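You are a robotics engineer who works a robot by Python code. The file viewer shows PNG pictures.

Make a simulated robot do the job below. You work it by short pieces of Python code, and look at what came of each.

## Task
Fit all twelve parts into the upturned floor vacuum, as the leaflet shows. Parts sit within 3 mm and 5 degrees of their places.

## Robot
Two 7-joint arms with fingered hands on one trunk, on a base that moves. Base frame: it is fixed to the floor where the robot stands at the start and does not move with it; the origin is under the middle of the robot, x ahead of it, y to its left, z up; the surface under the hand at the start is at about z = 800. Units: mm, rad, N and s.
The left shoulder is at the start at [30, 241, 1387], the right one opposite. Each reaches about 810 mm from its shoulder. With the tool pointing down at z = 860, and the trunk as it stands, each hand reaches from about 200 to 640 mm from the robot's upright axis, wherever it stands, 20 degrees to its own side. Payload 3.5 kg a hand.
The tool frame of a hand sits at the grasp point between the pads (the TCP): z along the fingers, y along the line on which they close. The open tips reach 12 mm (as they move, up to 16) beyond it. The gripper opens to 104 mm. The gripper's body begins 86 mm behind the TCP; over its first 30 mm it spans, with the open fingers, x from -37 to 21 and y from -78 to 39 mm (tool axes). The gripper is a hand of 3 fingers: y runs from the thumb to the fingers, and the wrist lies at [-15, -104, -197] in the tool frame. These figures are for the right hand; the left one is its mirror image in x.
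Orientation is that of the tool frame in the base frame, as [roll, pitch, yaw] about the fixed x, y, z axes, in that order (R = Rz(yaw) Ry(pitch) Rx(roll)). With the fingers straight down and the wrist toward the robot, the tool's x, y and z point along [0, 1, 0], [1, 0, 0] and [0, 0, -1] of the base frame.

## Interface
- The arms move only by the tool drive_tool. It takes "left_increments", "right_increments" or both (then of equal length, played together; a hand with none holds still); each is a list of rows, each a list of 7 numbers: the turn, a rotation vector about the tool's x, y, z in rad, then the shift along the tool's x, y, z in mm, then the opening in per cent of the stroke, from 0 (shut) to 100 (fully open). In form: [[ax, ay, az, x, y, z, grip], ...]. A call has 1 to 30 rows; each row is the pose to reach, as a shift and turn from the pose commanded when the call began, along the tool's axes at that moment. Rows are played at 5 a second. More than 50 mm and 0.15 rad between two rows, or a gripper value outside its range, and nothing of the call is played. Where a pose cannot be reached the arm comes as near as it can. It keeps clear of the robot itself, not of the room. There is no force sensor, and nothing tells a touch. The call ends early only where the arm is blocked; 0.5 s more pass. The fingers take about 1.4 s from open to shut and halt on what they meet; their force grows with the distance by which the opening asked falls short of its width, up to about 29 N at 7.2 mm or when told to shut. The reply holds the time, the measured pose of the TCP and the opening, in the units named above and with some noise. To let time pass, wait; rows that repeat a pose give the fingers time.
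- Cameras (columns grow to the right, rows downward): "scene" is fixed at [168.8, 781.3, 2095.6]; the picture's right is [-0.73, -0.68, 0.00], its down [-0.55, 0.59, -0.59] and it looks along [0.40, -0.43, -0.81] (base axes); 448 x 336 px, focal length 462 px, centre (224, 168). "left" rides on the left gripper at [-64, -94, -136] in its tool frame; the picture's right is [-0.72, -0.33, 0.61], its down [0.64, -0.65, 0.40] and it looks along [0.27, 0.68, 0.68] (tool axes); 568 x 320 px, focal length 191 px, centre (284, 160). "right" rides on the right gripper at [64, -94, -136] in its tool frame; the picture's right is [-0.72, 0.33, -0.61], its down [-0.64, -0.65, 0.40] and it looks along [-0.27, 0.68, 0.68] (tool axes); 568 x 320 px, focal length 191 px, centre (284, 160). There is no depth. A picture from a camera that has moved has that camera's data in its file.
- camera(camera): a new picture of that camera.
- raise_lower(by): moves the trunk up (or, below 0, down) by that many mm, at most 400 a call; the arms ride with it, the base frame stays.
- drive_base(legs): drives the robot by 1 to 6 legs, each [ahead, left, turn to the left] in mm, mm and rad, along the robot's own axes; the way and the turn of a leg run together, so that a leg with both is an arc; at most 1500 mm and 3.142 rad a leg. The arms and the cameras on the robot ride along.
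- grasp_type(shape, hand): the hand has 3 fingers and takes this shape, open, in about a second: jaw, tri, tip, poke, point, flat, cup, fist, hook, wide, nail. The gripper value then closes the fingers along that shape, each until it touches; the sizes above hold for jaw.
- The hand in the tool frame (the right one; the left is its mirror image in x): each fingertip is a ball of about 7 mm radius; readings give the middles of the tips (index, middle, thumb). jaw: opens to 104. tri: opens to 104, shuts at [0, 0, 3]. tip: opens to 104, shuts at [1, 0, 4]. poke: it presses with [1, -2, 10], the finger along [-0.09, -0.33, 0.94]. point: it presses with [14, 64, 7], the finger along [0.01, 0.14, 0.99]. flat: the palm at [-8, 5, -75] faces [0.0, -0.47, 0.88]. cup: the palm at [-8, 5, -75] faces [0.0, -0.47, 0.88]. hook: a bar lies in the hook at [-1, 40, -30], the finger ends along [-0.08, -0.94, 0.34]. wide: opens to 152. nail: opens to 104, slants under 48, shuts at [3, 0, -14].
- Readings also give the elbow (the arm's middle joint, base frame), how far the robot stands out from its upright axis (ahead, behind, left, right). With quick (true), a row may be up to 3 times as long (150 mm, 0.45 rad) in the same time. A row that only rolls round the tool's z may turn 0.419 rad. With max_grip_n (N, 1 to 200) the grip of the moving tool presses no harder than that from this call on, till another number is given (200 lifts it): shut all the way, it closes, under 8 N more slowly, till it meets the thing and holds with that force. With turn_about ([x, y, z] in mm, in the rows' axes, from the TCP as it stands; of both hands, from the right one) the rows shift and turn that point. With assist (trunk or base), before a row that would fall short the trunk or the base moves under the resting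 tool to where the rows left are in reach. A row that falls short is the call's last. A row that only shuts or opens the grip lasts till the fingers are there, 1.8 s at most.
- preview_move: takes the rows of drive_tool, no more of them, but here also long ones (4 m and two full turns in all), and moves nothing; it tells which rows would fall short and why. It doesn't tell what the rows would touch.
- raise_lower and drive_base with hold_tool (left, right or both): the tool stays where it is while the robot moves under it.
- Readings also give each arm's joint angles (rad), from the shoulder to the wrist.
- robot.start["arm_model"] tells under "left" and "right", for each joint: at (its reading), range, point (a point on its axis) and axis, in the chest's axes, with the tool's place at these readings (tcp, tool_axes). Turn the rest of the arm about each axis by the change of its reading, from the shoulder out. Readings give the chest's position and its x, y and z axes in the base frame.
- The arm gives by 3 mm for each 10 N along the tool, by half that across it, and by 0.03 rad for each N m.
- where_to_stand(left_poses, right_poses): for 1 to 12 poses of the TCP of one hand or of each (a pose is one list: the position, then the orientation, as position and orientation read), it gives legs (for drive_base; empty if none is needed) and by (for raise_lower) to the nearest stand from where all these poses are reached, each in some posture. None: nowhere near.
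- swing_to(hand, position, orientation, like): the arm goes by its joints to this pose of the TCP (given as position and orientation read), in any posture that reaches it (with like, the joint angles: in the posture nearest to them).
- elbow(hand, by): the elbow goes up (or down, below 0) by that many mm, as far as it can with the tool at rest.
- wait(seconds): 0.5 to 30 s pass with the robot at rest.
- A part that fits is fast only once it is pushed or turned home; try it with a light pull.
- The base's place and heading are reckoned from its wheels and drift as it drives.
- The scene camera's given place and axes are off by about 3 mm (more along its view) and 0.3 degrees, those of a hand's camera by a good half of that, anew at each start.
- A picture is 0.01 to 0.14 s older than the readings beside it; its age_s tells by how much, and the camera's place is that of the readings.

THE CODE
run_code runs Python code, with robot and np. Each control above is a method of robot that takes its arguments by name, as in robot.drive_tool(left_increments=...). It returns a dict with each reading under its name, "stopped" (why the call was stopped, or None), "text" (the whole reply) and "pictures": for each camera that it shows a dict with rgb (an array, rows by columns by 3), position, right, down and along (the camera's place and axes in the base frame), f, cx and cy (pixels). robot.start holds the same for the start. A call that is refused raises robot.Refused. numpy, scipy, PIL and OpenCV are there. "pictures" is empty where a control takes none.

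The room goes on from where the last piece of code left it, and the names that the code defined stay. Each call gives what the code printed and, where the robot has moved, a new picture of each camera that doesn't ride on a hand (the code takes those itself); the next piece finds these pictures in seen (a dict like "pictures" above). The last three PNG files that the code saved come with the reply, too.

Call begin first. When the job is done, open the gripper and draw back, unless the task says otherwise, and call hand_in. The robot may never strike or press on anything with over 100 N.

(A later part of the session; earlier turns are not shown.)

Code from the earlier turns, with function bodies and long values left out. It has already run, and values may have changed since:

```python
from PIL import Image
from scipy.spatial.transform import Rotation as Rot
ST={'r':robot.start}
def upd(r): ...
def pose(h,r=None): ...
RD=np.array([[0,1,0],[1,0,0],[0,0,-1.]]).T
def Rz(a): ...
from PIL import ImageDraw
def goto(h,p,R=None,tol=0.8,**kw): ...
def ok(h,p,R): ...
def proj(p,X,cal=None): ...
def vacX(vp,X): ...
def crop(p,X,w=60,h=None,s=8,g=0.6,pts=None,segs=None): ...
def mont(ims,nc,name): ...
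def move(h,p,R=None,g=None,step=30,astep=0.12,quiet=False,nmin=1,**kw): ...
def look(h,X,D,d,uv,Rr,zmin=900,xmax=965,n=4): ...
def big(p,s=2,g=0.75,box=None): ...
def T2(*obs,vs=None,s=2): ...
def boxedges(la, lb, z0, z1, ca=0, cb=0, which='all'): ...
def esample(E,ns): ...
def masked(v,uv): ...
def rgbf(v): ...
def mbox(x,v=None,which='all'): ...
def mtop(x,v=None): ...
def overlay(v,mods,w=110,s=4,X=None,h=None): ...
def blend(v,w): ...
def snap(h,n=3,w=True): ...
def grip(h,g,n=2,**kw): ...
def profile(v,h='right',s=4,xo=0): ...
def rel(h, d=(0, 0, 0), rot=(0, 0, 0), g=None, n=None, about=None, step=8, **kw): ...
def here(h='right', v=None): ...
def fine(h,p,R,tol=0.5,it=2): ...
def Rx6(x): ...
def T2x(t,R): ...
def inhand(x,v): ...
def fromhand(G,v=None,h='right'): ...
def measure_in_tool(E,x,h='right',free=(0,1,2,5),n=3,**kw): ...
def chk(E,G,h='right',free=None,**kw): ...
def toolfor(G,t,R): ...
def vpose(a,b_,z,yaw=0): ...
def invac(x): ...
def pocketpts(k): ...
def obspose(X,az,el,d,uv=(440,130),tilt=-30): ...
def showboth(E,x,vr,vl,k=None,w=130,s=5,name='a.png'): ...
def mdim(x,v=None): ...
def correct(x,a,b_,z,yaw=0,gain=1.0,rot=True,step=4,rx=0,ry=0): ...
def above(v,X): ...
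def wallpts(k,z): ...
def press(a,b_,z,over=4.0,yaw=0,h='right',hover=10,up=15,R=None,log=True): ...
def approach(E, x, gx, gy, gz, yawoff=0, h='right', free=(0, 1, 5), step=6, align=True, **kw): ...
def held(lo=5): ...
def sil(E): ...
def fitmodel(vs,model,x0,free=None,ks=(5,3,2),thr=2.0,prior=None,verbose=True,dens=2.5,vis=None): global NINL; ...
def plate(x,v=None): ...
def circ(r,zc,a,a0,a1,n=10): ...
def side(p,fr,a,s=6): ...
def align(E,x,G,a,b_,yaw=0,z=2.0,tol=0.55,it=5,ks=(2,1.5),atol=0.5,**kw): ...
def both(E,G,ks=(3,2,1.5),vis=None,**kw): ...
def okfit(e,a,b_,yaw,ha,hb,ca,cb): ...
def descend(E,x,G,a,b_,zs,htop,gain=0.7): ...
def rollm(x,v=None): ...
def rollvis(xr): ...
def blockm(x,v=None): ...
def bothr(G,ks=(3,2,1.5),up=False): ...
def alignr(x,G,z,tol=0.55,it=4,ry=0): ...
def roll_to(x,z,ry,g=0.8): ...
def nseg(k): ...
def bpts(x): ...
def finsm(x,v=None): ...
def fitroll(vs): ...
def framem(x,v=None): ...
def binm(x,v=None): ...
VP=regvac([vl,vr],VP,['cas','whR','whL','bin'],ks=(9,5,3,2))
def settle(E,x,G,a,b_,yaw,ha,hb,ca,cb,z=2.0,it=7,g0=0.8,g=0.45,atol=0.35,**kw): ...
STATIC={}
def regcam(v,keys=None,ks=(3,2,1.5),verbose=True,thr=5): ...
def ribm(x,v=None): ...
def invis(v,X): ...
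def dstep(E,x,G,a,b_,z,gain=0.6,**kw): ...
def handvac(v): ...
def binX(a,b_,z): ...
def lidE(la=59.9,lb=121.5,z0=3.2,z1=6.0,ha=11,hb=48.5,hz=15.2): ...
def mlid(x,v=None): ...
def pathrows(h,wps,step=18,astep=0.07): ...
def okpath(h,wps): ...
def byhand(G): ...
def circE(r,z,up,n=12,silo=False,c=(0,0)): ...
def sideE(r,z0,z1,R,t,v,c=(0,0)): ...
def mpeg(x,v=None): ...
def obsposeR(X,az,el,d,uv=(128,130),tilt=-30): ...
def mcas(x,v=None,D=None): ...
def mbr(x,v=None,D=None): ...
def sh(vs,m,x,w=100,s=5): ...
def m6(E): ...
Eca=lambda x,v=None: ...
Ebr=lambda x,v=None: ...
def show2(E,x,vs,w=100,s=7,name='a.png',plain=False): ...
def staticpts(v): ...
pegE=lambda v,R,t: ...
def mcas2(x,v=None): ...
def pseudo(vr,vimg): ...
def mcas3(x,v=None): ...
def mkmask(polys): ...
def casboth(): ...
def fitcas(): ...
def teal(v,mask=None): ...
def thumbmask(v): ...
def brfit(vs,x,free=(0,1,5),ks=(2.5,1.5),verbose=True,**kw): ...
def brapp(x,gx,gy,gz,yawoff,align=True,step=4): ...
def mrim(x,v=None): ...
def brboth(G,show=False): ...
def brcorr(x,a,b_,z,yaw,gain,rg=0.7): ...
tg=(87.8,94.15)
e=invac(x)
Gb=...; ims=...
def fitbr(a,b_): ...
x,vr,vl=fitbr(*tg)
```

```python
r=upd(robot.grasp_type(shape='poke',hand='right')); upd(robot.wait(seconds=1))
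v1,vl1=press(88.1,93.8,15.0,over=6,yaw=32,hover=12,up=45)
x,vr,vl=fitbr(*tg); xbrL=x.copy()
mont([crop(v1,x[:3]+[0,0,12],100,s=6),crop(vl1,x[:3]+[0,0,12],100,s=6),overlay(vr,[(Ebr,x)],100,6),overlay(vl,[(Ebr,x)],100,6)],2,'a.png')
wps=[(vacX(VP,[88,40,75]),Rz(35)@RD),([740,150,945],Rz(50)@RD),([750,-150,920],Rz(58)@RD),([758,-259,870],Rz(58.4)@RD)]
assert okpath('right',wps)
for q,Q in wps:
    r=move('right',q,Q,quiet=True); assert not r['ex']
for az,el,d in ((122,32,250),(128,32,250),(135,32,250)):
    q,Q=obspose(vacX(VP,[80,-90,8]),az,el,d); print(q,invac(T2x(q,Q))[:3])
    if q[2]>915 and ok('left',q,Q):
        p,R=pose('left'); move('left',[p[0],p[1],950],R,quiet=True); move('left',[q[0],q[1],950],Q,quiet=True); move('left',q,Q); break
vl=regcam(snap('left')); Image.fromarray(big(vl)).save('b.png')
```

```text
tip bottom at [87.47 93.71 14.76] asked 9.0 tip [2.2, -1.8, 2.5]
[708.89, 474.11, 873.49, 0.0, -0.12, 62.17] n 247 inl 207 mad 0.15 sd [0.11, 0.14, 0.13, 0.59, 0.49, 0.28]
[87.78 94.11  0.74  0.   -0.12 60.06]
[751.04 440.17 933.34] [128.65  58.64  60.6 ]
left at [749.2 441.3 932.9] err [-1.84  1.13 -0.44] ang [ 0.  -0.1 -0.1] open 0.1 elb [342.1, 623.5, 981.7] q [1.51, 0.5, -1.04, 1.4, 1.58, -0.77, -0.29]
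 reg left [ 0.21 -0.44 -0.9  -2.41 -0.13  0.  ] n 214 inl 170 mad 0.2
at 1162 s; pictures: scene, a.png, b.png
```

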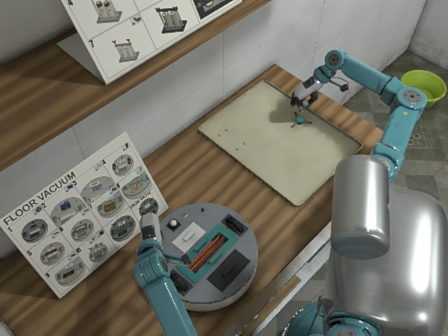

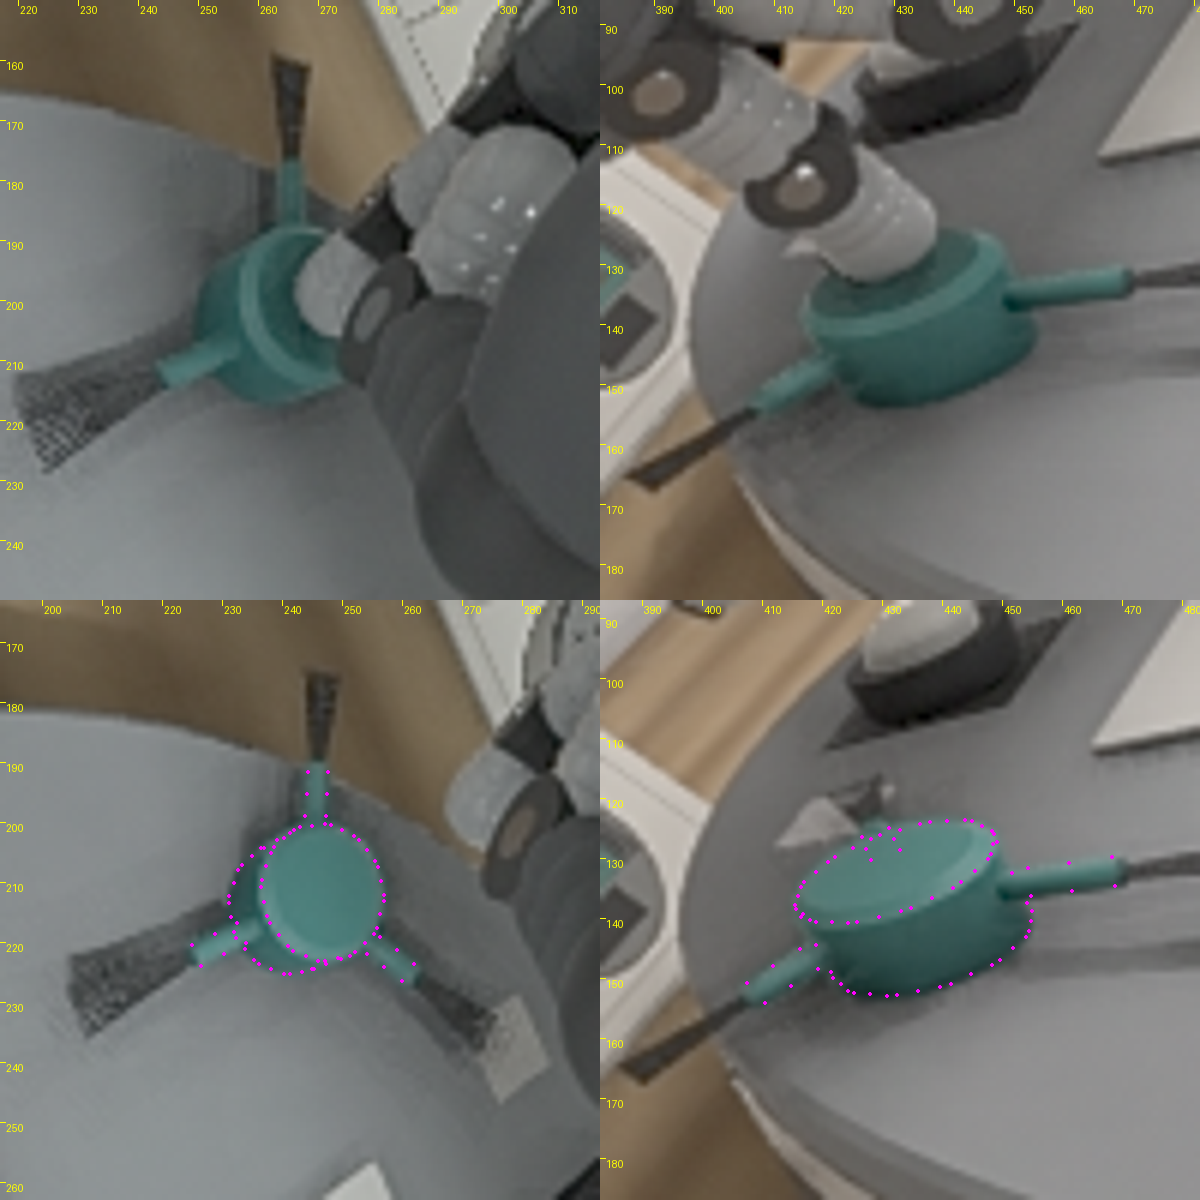

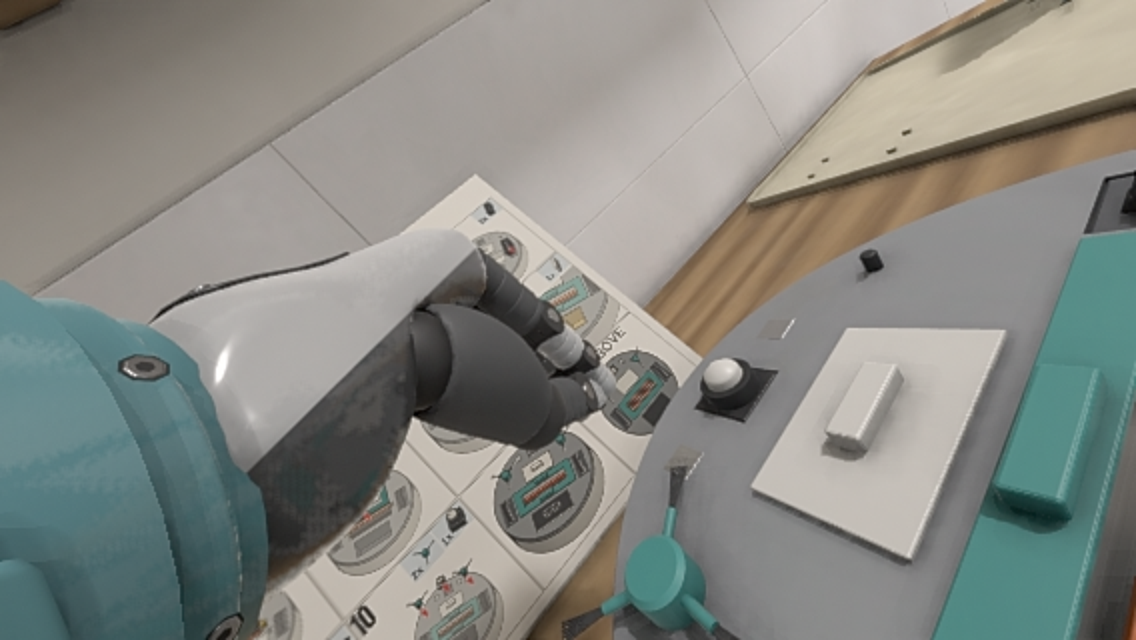

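```python
upd(robot.grasp_type(shape='tip',hand='right')); grip('right',35,n=6); print(ST['r']['right_fingertips'])
v=snap('right'); x=brfit([v],np.r_[758,-259.4,804.2,0,0,88.4],ks=(4,3,2))
x=brapp(x,0.2,0,40,-30,step=6)
x=brapp(x,0.2,0,25,-30)
x=brapp(x,0.2,0,17,-30)
x=brapp(x,0.2,0,12.2,-30,step=3)
v=snap('right'); x=brfit([v],x); G=inhand(x,v); print(G[0],ST['r']['right_elbow']); show2(Ebr,x,[v],90,7,plain=True)
```

```text
[[-0.5, 25.4, 3.9], [-9.4, -4.3, -46.5], [-0.9, -26.4, 2.5]]
[758.42, -260.29, 804.2, 0.0, 0.0, 88.37] n 119 inl 96 mad 0.1 sd [0.11, 0.12, 0.34]
 was [ 1.25  1.44 63.49] x [ 758.48 -260.26  804.2     0.      0.     88.43] 95 rot [0.   0.   0.41]
 was [ 0.97 -0.91 42.17] x [ 757.56 -259.27  804.2     0.      0.     88.26] 89 rot [0. 0. 0.]
 was [ 0.09 -0.37 24.29] x [ 757.62 -258.97  804.2     0.      0.     88.41] 87 rot [0. 0. 0.]
 was [-0.02  0.74 17.03] x [ 757.3  -259.6   804.2     0.      0.     88.38] 95 rot [0. 0. 0.]
[758.05, -258.86, 804.2, 0.0, 0.0, 88.37] n 115 inl 97 mad 0.14 sd [0.1, 0.13, 0.33]
[ 0.09 -0.54 12.51] [439.0, -335.1, 1053.7]
at 1172 s; pictures: scene, a.png
```

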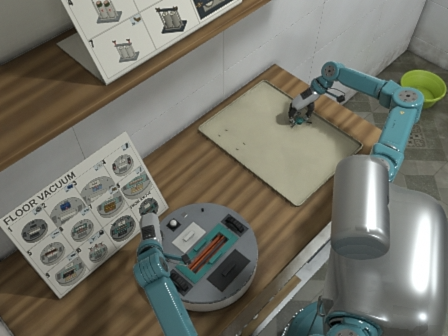

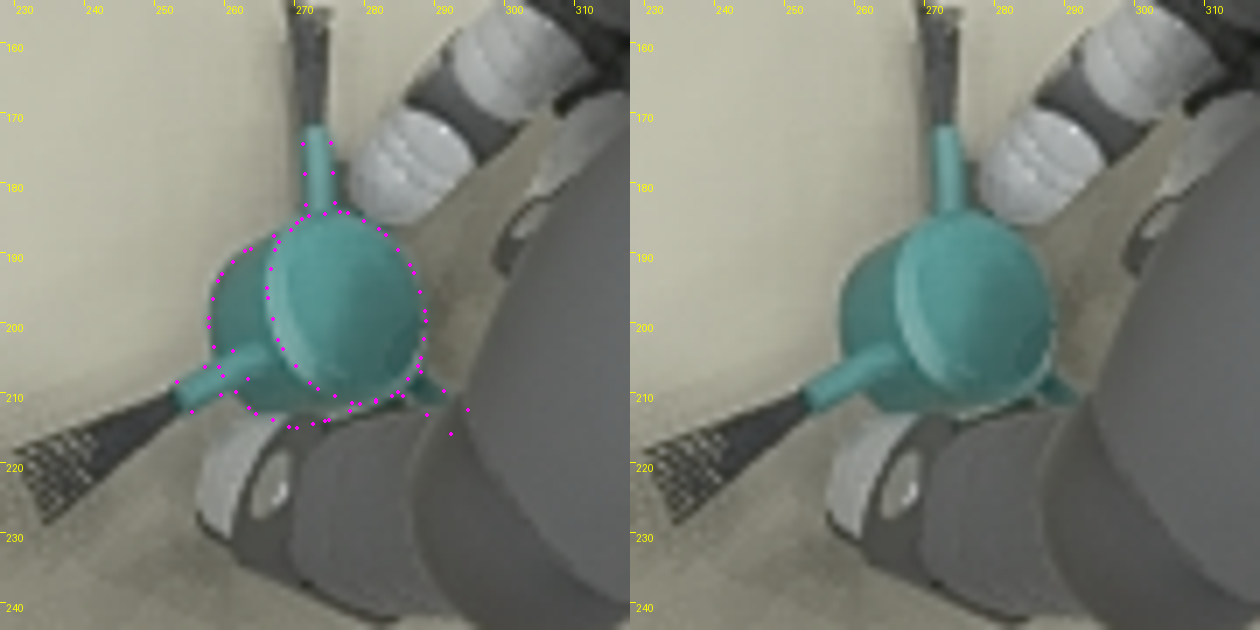

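```python
grip('right',15,n=5,max_grip_n=6); held(18)
v=snap('right'); x=brfit([v],x); G=inhand(x,v); print(G[0]); ims=[overlay(v,[(Ebr,x)],90,6)]
rel('right',(0,0,9),step=3); held(17)
for i in range(3):
    upd(robot.wait(seconds=1.5)); v=snap('right',w=False); x=brfit([v],fromhand(G,v),free=(0,1,3,4,5)); G2=inhand(x,v); print(G2[0],ST['r']['right_opening'],ST['r']['right_fingertips']); ims+=[overlay(v,[(Ebr,x)],90,6)]
mont(ims,2,'a.png')
```

```text
opening 21.2 [-0.2, 15.5, 4.6] [-0.1, -19.2, 2.4]
[758.58, -258.73, 804.2, 0.0, 0.0, 88.6] n 83 inl 75 mad 0.1 sd [0.12, 0.15, 0.36]
[-0.29 -0.08 12.57]
opening 21.2 [-0.2, 15.5, 4.6] [-0.1, -19.2, 2.4]
[758.6, -259.53, 813.43, -3.83, -2.48, 89.28] n 86 inl 78 mad 0.1 sd [0.47, 0.31, 4.85, 2.37, 0.78]
[-0.32  0.27 12.57] 21.2 [[-0.2, 15.5, 4.6], [-8.0, -2.0, -58.9], [-0.1, -19.2, 2.4]]
[758.25, -259.0, 813.42, -3.32, -1.64, 86.81] n 88 inl 79 mad 0.1 sd [0.41, 0.25, 4.14, 1.89, 0.55]
[ 0.21  0.57 12.57] 21.3 [[-0.2, 15.5, 4.6], [-7.9, -3.3, -58.8], [0.6, -19.0, 3.3]]
[758.42, -259.13, 813.43, -3.09, -1.32, 87.54] n 88 inl 80 mad 0.08 sd [0.4, 0.26, 4.1, 1.9, 0.57]
[ 0.    0.54 12.57] 22.1 [[-0.2, 15.5, 4.6], [-7.9, -3.3, -58.8], [0.6, -19.0, 3.3]]
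at 1180 s; pictures: scene, a.png
```

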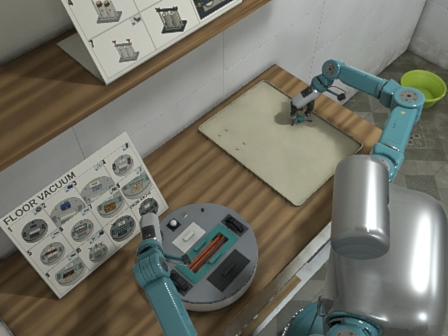

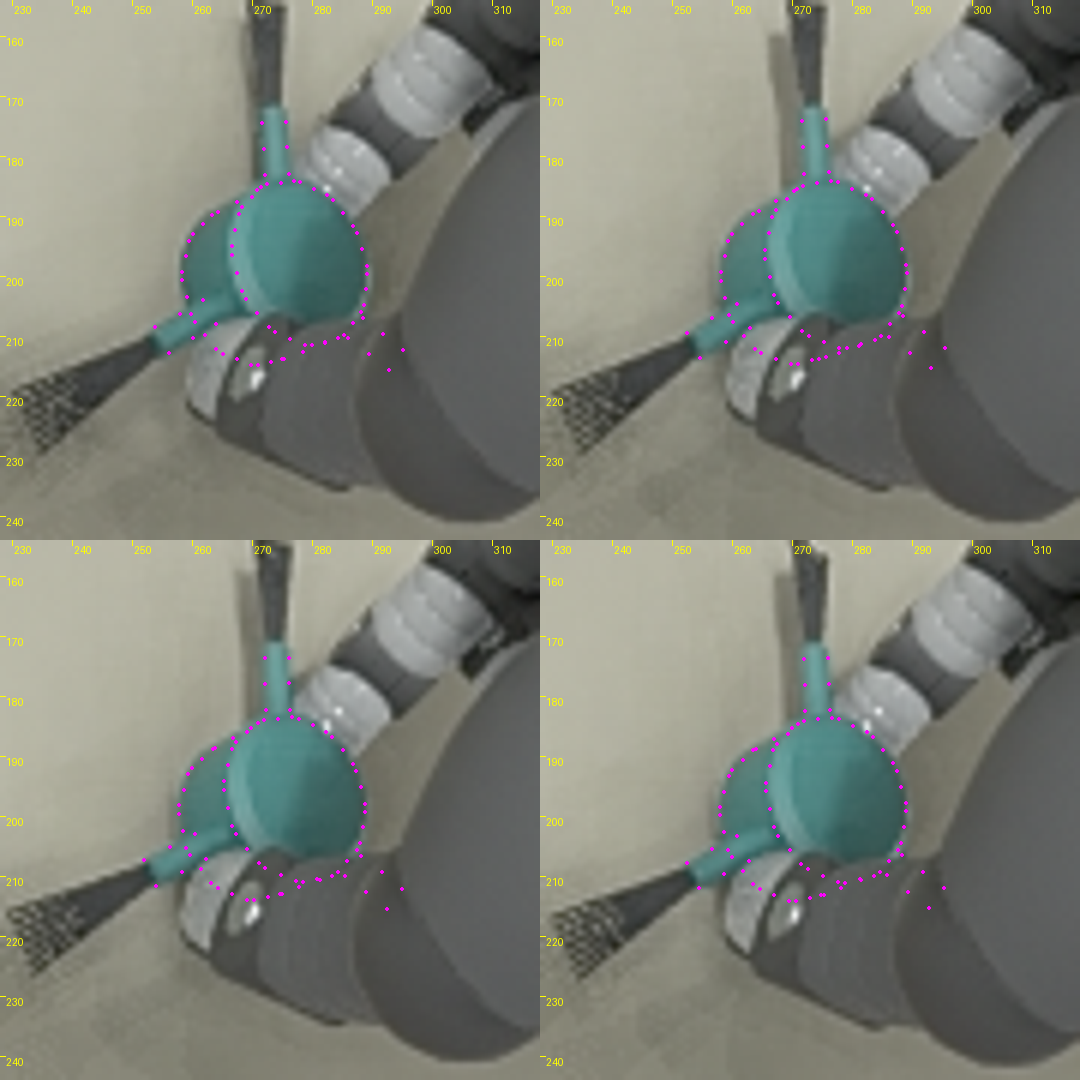

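```python
Gb=G; pegR=STATIC.pop('pegR')
p,R=pose('right')
wps=[([p[0],p[1]+10,860],R),([750,-100,900],Rz(50)@RD),([735,130,930],Rz(42)@RD),(vacX(VP,[88,-112,55]),Rz(32.1)@RD),(vacX(VP,[88,-110,43]),Rz(32.1)@RD)]
assert okpath('right',wps)
for q,Q in wps:
    r=move('right',q,Q,step=22,astep=0.08,quiet=True); held(18); assert not r['ex']
vr=regcam(snap('right',4)); vl=regcam(snap('left',4,w=False)); vr['mask']=thumbmask(vr)
pg=fitmodel([vr,vl],mpeg,[88,-93.9,3.62,9.6],free=[0,1,3],ks=(2.5,1.5),dens=1)
x=brfit([vr,vl],fromhand(Gb,vr),free=range(6),ks=(3,2,1.5)); Gb=inhand(x,vr); print(invac(x),Gb[0])
mont([overlay(v_,[(mpeg,pg),(Ebr,x)],80,9) for v_ in (vr,vl)],2,'a.png')
im=Image.fromarray(big(vr)); d=ImageDraw.Draw(im)
for q in proj(vr,vr['regpts'])*2: d.ellipse([q[0]-1.5,q[1]-1.5,q[0]+1.5,q[1]+1.5],fill=(255,0,255))
im.save('b.png')
```

```text
opening 22.1 [-0.2, 15.5, 4.6] [0.2, -19.1, 1.9]
opening 21.4 [-0.2, 15.5, 4.6] [-0.3, -18.7, 2.8]
opening 21.4 [-0.2, 15.5, 4.6] [-0.3, -18.7, 2.8]
opening 21.8 [-0.2, 15.5, 4.6] [-0.4, -19.3, 2.3]
opening 21.8 [-0.2, 15.5, 4.6] [-0.4, -19.3, 2.3]
 reg right [ 1.34  1.35 -1.16  0.99 -3.46 -1.51] n 358 inl 303 mad 0.2
 reg left [ 0.57 -0.29 -1.15 -1.9   0.06 -0.49] n 197 inl 149 mad 0.21
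[87.86, -93.98, 3.62, 9.76] n 87 inl 80 mad 0.11 sd [0.11, 0.12, 0.27]
[714.6, 270.99, 906.34, -0.97, 0.83, 63.54] n 199 inl 163 mad 0.14 sd [0.11, 0.12, 0.13, 0.64, 0.5, 0.33]
[  86.01 -109.08   33.59   -0.97    0.83   61.43] [ 0.77 -0.79 10.28]
at 1188 s; pictures: scene, a.png, b.png
```

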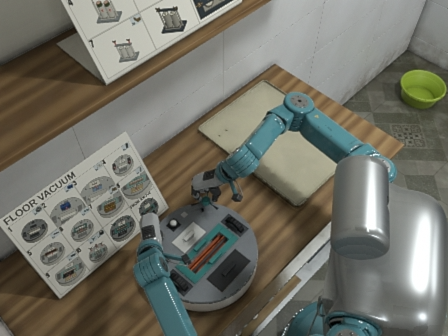

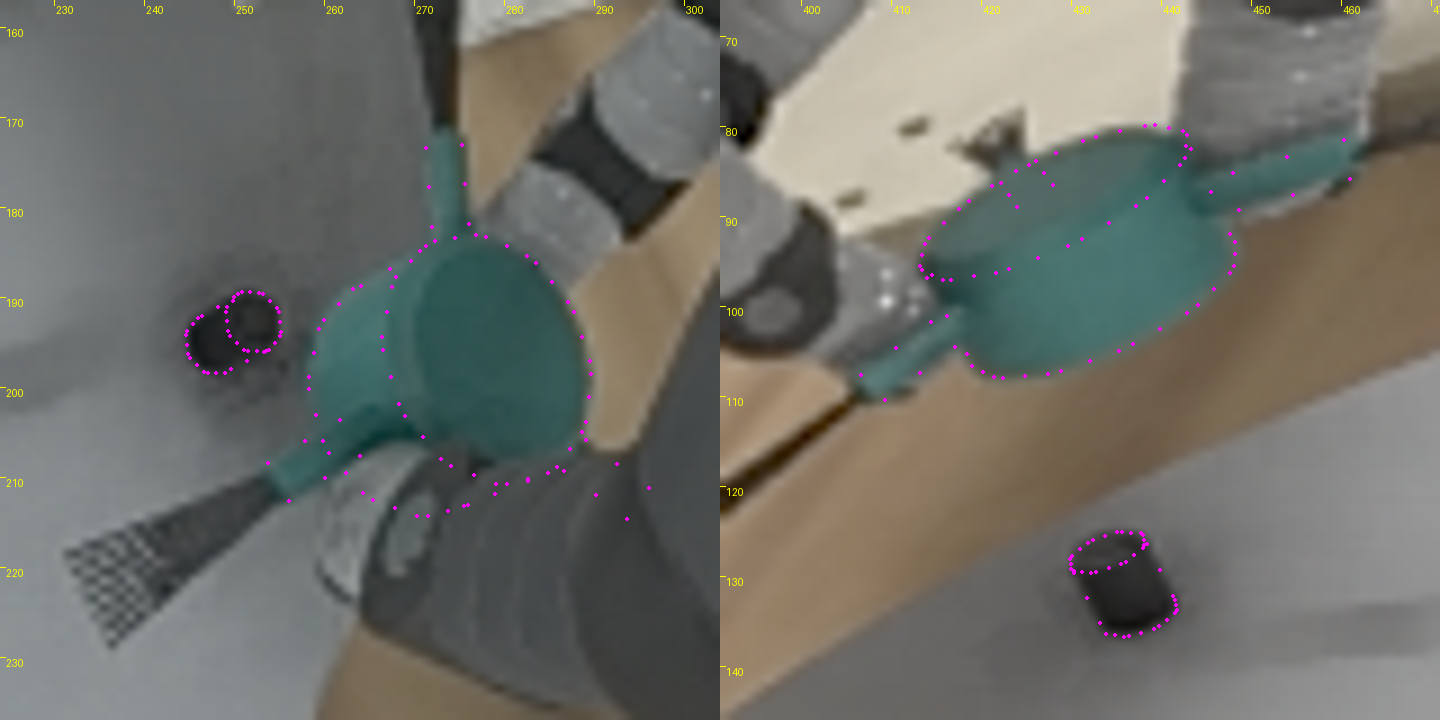

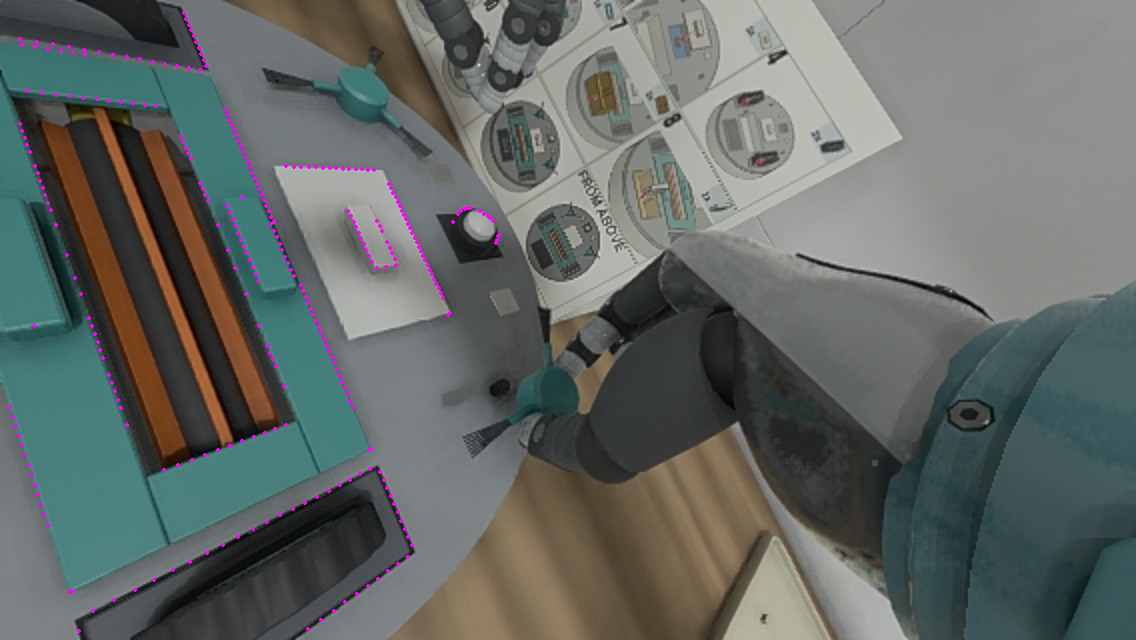

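```python
tg=(87.87,-93.97)
brcorr(x,*tg,20,60,1.0); x,Gb,vr,vl=brboth(Gb)
brcorr(x,*tg,12.3,60,0.8)
for i in range(8):
    x,Gb,vr,vl=brboth(Gb); e=invac(x)
    if np.hypot(e[0]-tg[0],e[1]-tg[1])<0.33 and abs(e[5]-60)<1.8: break
    brcorr(x,*tg,12.3,60,0.5)
show2(Ebr,x,[vr,vl],90,7)
```

```text
in vac [ 87.45 -94.94  19.99  -0.05   0.59  60.61] inl 170 reg 288 146 in hand [ 0.89 -0.86  9.98] open 21.8
in vac [ 87.5  -94.08  11.88   0.68   0.36  60.47] inl 165 reg 262 149 in hand [ 0.89 -0.82 10.06] open 21.8
in vac [ 87.45 -94.08  11.99   0.57   0.13  60.44] inl 165 reg 258 149 in hand [ 0.96 -0.86 10.  ] open 21.8
in vac [ 87.49 -94.1   11.94   0.61   0.31  60.49] inl 165 reg 258 150 in hand [ 0.91 -0.85 10.01] open 21.8
in vac [ 88.15 -93.45  11.99   0.43   0.34  60.55] inl 161 reg 264 149 in hand [ 0.88 -0.84 10.02] open 21.8
in vac [ 88.2  -93.45  12.     0.41   0.11  60.57] inl 162 reg 262 149 in hand [ 0.89 -0.82 10.06] open 21.8
in vac [ 88.2  -93.47  12.02   0.38   0.14  60.55] inl 163 reg 272 150 in hand [ 0.9  -0.85  9.99] open 21.8
in vac [ 87.54 -94.12  10.87   0.64   0.39  60.47] inl 159 reg 258 150 in hand [ 0.88 -0.77 10.12] open 21.8
in vac [ 87.53 -94.12  12.38   0.41   0.36  60.47] inl 163 reg 269 148 in hand [ 0.89 -0.83 10.05] open 21.8
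at 1199 s; pictures: scene, a.png
```

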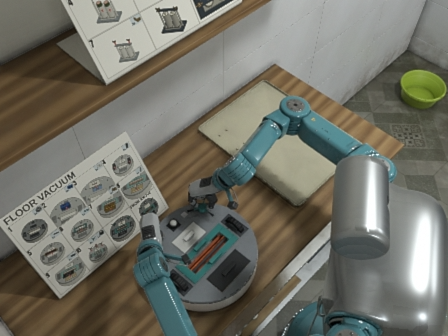

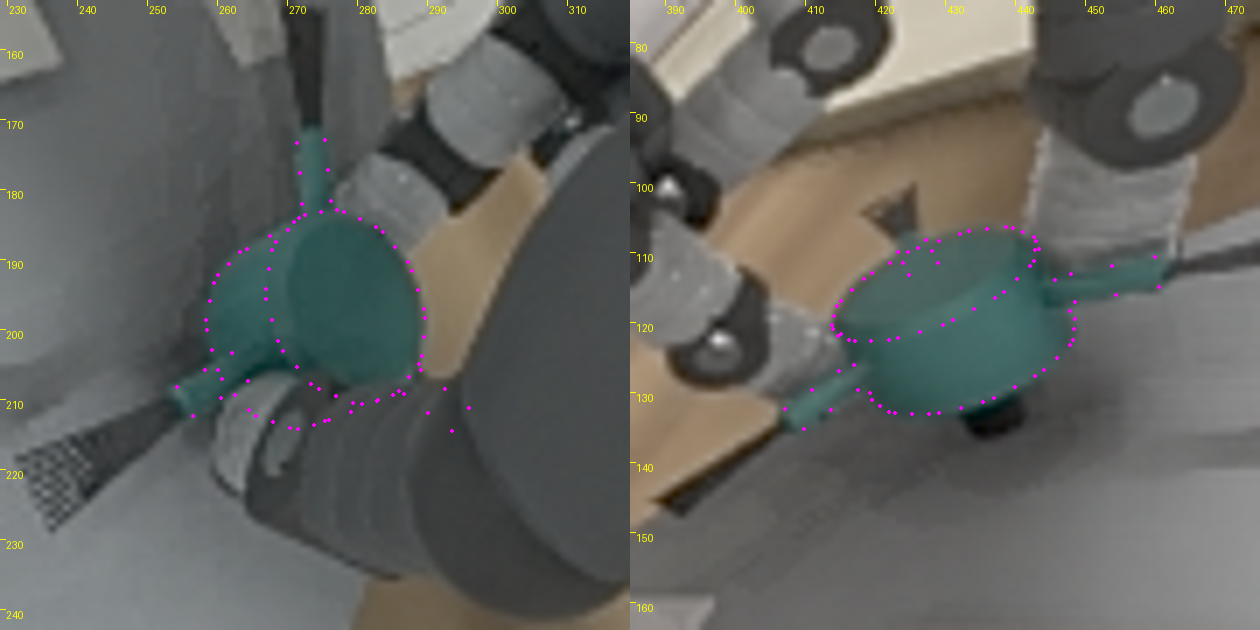

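```python
x,Gb,vr,vl=brboth(Gb); e=invac(x)
rel('right',Rz(VP[3])@[(tg[0]-e[0])*0.7,(tg[1]-e[1])*0.7,7.0-e[2]],step=2)
x,Gb,vr,vl=brboth(Gb); e=invac(x); ims=[overlay(vr,[(Ebr,x)],90,6),overlay(vl,[(Ebr,x)],90,6)]
if e[2]<8.3 and abs(e[3])<4 and abs(e[4])<4:
    rel('right',Rz(VP[3])@[(tg[0]-e[0])*0.4,(tg[1]-e[1])*0.4,0.9-e[2]],step=2.5)
    x,Gb,vr,vl=brboth(Gb); ims+=[overlay(vr,[(Ebr,x)],90,6),overlay(vl,[(Ebr,x)],90,6)]
mont(ims,2,'a.png')
```

```text
in vac [ 87.86 -93.35  12.35   1.31   0.29  58.44] inl 160 reg 262 148 in hand [ 1.39 -0.12  9.91] open 23.5
in vac [ 88.14 -93.89   7.77   2.71  -0.2   59.29] inl 143 reg 251 150 in hand [ 1.68 -0.3  10.15] open 19.6
in vac [ 87.98 -93.54   1.09   0.57  -0.24  59.52] inl 157 reg 237 150 in hand [ 1.28 -0.51 10.23] open 19.7
at 1202 s; pictures: scene, a.png
```

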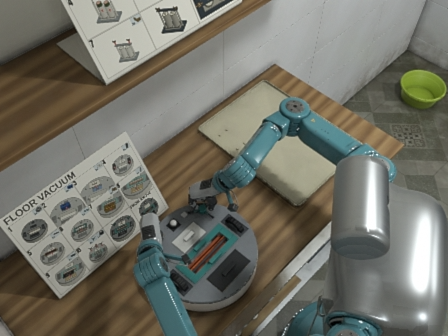

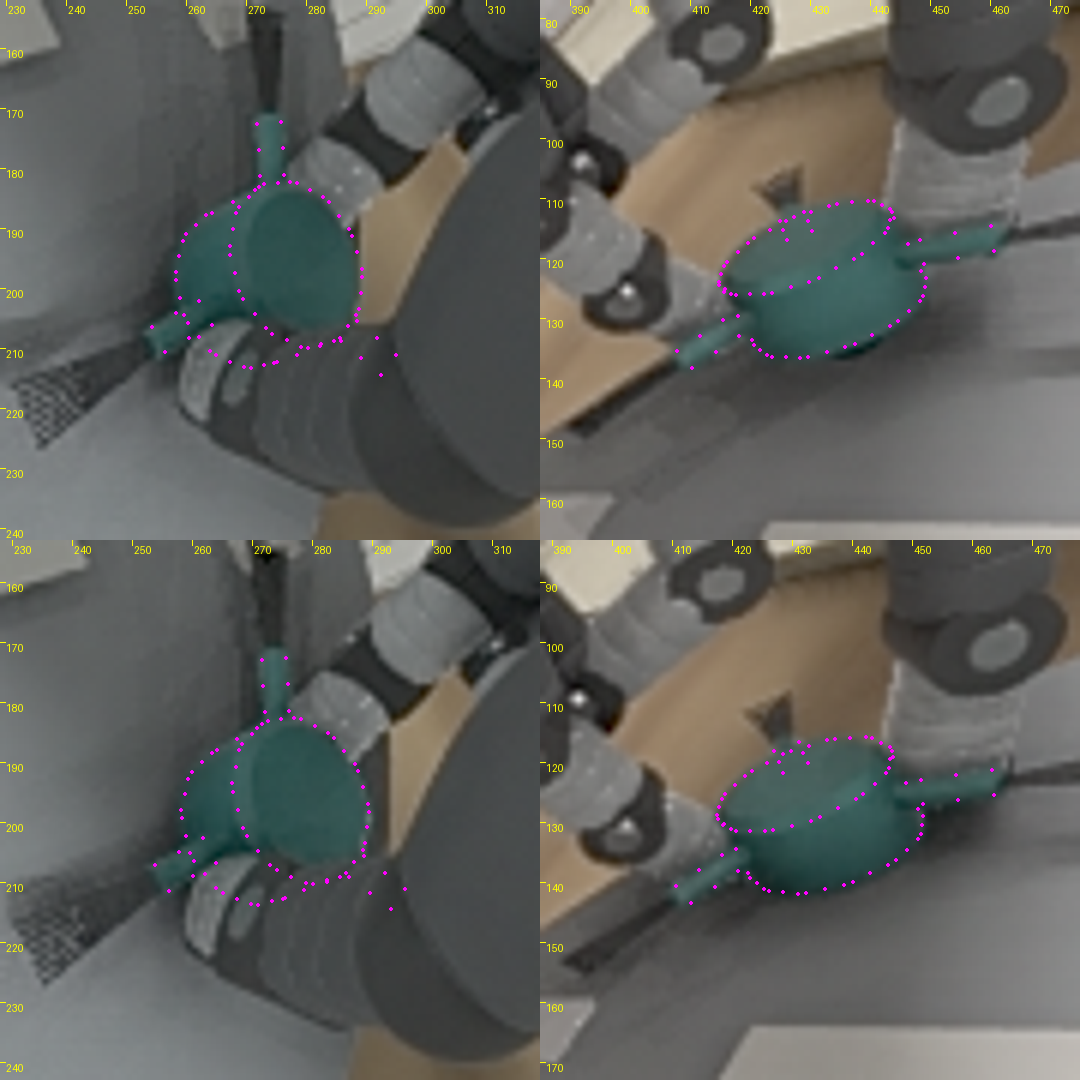

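```python
rel('right',(0,0,-0.6),step=2)
grip('right',33,n=4,max_grip_n=200)
rel('right',(0,0,50),step=7)
x,vr,vl=fitbr(*tg); e=invac(x)
assert e[2]<2.5 and abs(e[5]-60)<4
r=upd(robot.grasp_type(shape='poke',hand='right')); upd(robot.wait(seconds=1))
v1,vl1=press(87.9,-93.9,15.0,over=6,yaw=32,hover=12,up=45)
x,vr,vl=fitbr(*tg); xbrR=x.copy()
mont([crop(v1,x[:3]+[0,0,12],100,s=6),crop(vl1,x[:3]+[0,0,12],100,s=6),overlay(vr,[(Ebr,x)],100,6),overlay(vl,[(Ebr,x)],100,6)],2,'a.png')
```

```text
[715.92, 286.68, 873.7, -0.23, 0.76, 66.68] n 232 inl 210 mad 0.15 sd [0.12, 0.14, 0.14, 0.7, 0.52, 0.3]
[ 87.91 -93.45   0.95  -0.23   0.76  64.58]
Traceback (most recent call last):
  File "code193", line 5, in <module>
    assert e[2]<2.5 and abs(e[5]-60)<4
           ^^^^^^^^^^^^^^^^^^^^^^^^^^^
AssertionError
at 1207 s; pictures: scene
```

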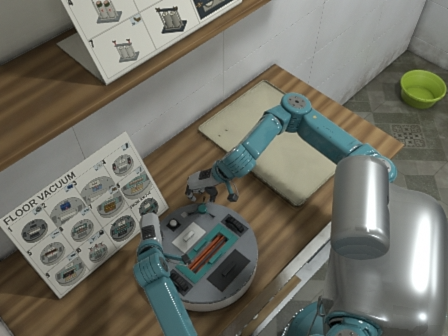

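```python
r=upd(robot.grasp_type(shape='poke',hand='right')); upd(robot.wait(seconds=1.5))
tip=np.array(ST['r']['right_fingertips'][0]); print(tip)
th=np.radians(e[5]-120); u=np.array([np.cos(th),np.sin(th),0]); n=np.array([-np.sin(th),np.cos(th),0]); H=np.array([87.9,-93.8,0])
R=Rz(VP[3]+32)@RD
def tipnow():
    vr=regcam(snap('right'),verbose=False); vl=regcam(snap('left',w=False),verbose=False); tp,tR=here('right',vr); c=Rz(VP[3]).T@(tp+tR@tip-VP[:3])
    xb=brfit([vr,vl],x,free=(0,1,5),ks=(2.5,1.5),verbose=False)
    print('tip u,n,z',np.array([(c-H)@u,(c-H)@n,c[2]]),'brush',invac(xb),NINL); return c,xb,vr,vl
goto('right',vacX(VP,H+22*u+14*n+[0,0,26])-R@tip,R)
c,x,vr,vl=tipnow()
rel('right',Rz(VP[3])@(H+22*u+13*n+[0,0,9.8]-c),step=4)
c,x,vr,vl=tipnow()
show2(Ebr,x,[vr,vl],90,7)
```

```text
[ 1.7 -0.3  2.9]
tip u,n,z [23.11 13.35 25.21] brush [ 87.75 -93.66   0.95  -0.23   0.76  64.39] 227
tip u,n,z [22.55 13.37  9.64] brush [ 87.65 -93.71   0.95  -0.23   0.76  64.46] 225
at 1214 s; pictures: scene, a.png
```

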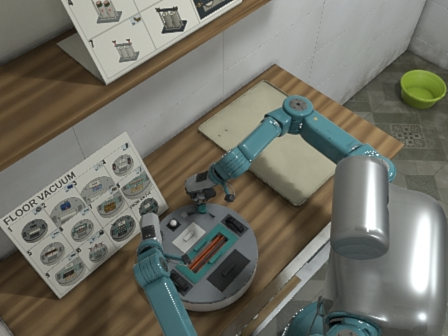

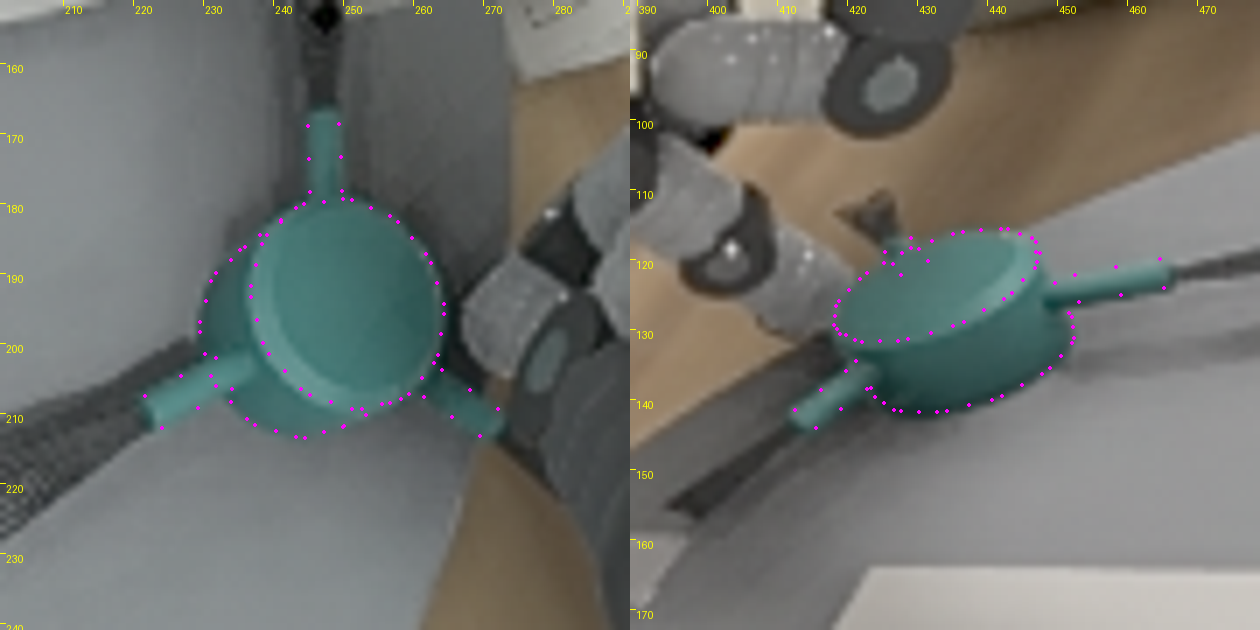

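```python
for i in range(14):
    cn=(c-H)@n; yw=invac(x)[5]
    if yw<61.3 or cn<4: break
    st=1.5 if cn>12 else 0.6
    rel('right',Rz(VP[3])@(-st*n+(22.5-(c-H)@u)*0.3*u+[0,0,(9.3-c[2])*0.3]),step=1)
    c,x,vr,vl=tipnow()
show2(Ebr,x,[vr,vl],90,7)
```

```text
tip u,n,z [22.75 11.45  9.5 ] brush [ 87.57 -93.6    0.95  -0.23   0.76  64.38] 211
tip u,n,z [22.7 11.5  9.6] brush [ 87.59 -93.57   0.95  -0.23   0.76  64.42] 215
tip u,n,z [22.72 10.49  8.56] brush [ 87.56 -93.52   0.95  -0.23   0.76  64.37] 216
tip u,n,z [21.91 10.3  10.03] brush [ 87.61 -93.68   0.95  -0.23   0.76  64.35] 214
tip u,n,z [22.98  9.41  9.81] brush [ 87.58 -93.64   0.95  -0.23   0.76  64.31] 197
tip u,n,z [22.17  8.32  9.78] brush [ 87.3  -93.67   0.95  -0.23   0.76  62.69] 209
tip u,n,z [22.14  8.34  9.78] brush [ 87.35 -93.66   0.95  -0.23   0.76  62.76] 200
tip u,n,z [22.17  8.32  9.8 ] brush [ 87.32 -93.7    0.95  -0.23   0.76  62.67] 212
tip u,n,z [22.29  7.31  8.87] brush [ 87.17 -93.77   0.95  -0.23   0.76  60.37] 206
at 1223 s; pictures: scene, a.png
```

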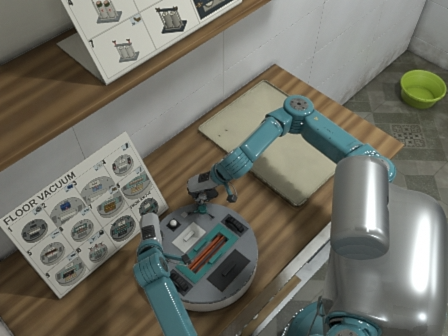

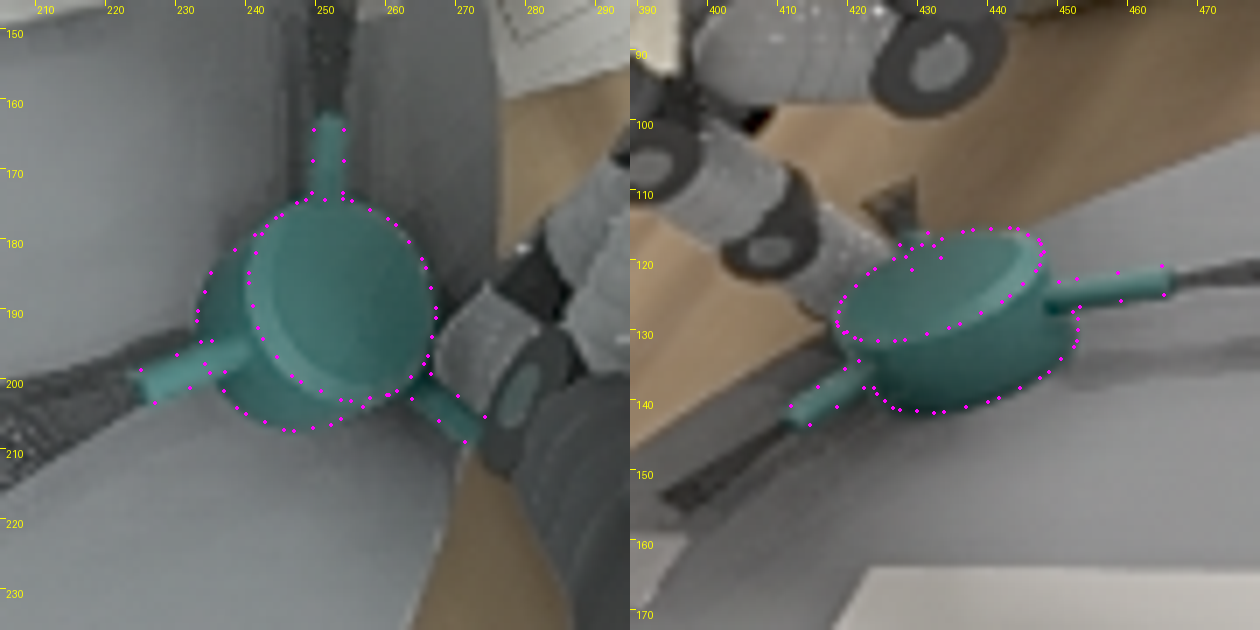

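```python
rel('right',Rz(VP[3])@(5*n+2*u),step=2)
rel('right',(0,0,24),step=6)
v1,vl1=press(87.9,-93.9,15.0,over=6,yaw=32,hover=12,up=45)
x,vr,vl=fitbr(*tg); xbrR=x.copy()
mont([crop(v1,x[:3]+[0,0,12],100,s=6),crop(vl1,x[:3]+[0,0,12],100,s=6),overlay(vr,[(Ebr,x)],100,6),overlay(vl,[(Ebr,x)],100,6)],2,'a.png'); Image.fromarray(big(vr)).save('b.png')
```

```text
tip bottom at [ 85.76 -93.08  15.11] asked 9.0 tip [3.9, -2.4, 2.1]
[715.67, 286.03, 874.14, 0.01, 0.49, 62.84] n 257 inl 218 mad 0.15 sd [0.11, 0.16, 0.13, 0.61, 0.55, 0.29]
[ 87.63 -94.1    1.4    0.01   0.49  60.73]
at 1231 s; pictures: scene, a.png, b.png
```

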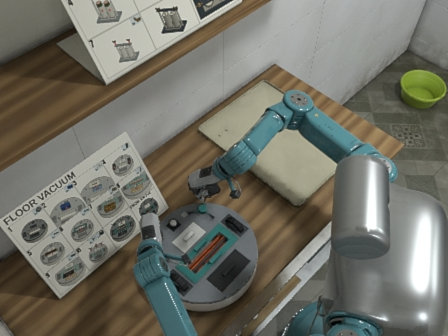

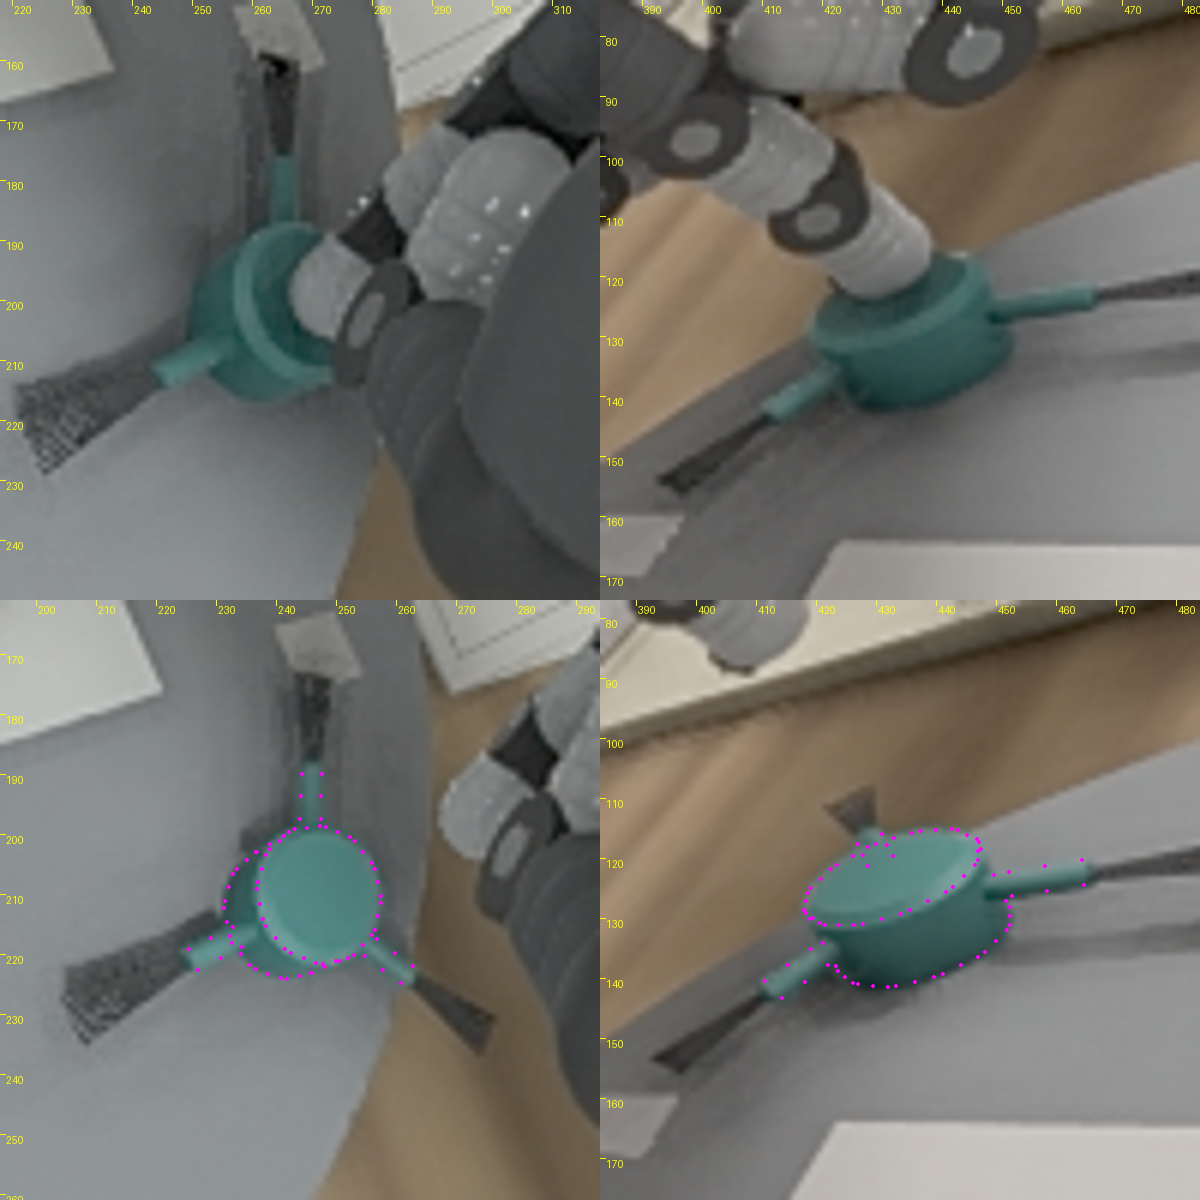

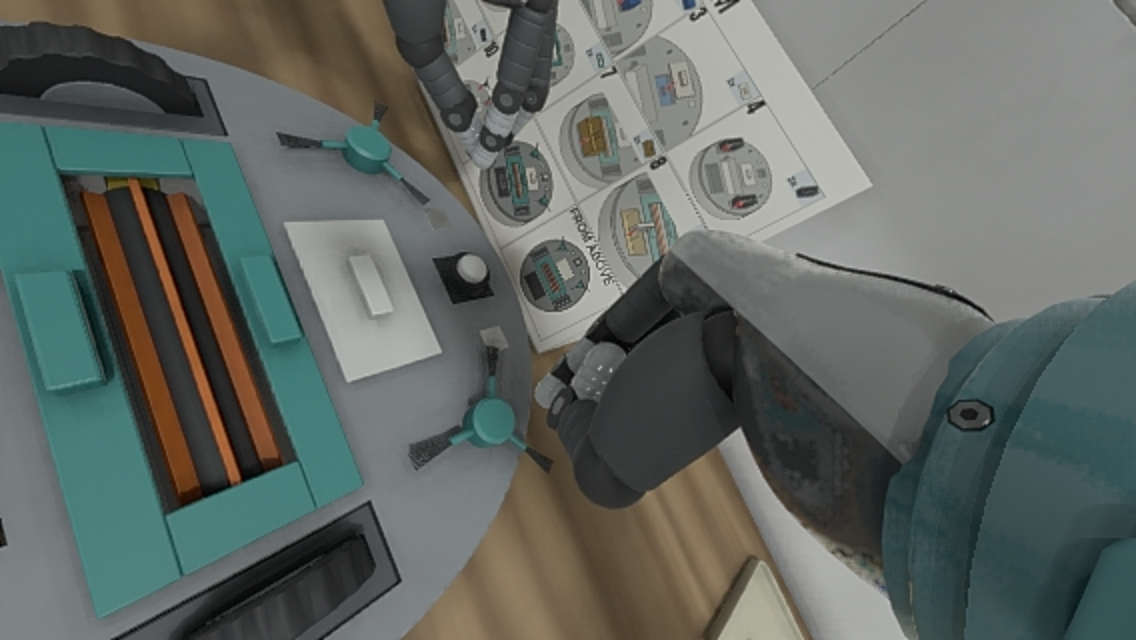

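```python
q,Q=obspose(vacX(VP,[115,0,10]),122,33,245); p,R=pose('left')
move('left',p+[0,0,20],R,quiet=True); move('left',q+[0,0,15],Q,quiet=True); move('left',q,Q)
Rg=Rz(VP[3]+60)@RD
move('right',vacX(VP,[110,-30,70]),Rg,quiet=True)
upd(robot.grasp_type(shape='tip',hand='right')); grip('right',37,n=6)
goto('right',vacX(VP,[120,0,38]),Rg)
casS=STATIC.pop('cas')
def cas2(x0=None):
    vr=regcam(snap('right'),verbose=False); vl=regcam(snap('left',w=False),verbose=False)
    t,R=vpose(119.93,0,-17.3,0); x=fitmodel([vr,vl],Eca,T2x(t,R) if x0 is None else x0,free=[0,1,2],ks=(2.5,1.5),dens=1.2,vis=lambda v,X:X[:,2]>VP[2]+3,verbose=False); print(invac(x)[:3],NINL,'hand',handvac(vr)[:3],ST['r']['right_opening']); return x,vr,vl
x,vr,vl=cas2(); hv=handvac(vr)
rel('right',Rz(VP[3])@([120,0,22]-hv[:3]),step=4); x,vr,vl=cas2(); hv=handvac(vr)
rel('right',Rz(VP[3])@(([120,0,12]-hv[:3])*[0.7,0.7,1]),step=3); x,vr,vl=cas2()
show2(Eca,x,[vr,vl],90,7,plain=True)
```

```text
left at [783.9 526.9 933.2] err [-1.46 -0.23 -1.09] ang [ 0.5 -0.2  0.2] open 0.1 elb [370.7, 597.7, 1001.0] q [1.59, 0.38, -0.92, 0.9, 1.78, -0.96, -0.74]
[120.08   0.08 -17.17] 86 hand [118.4   -0.21  37.64] 38.7
[118.96   1.82 -15.74] 63 hand [121.17  -0.65  23.52] 38.7
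[118.35   2.61 -14.96] 50 hand [118.97   0.91  11.1 ] 39.0
at 1245 s; pictures: scene, a.png
```

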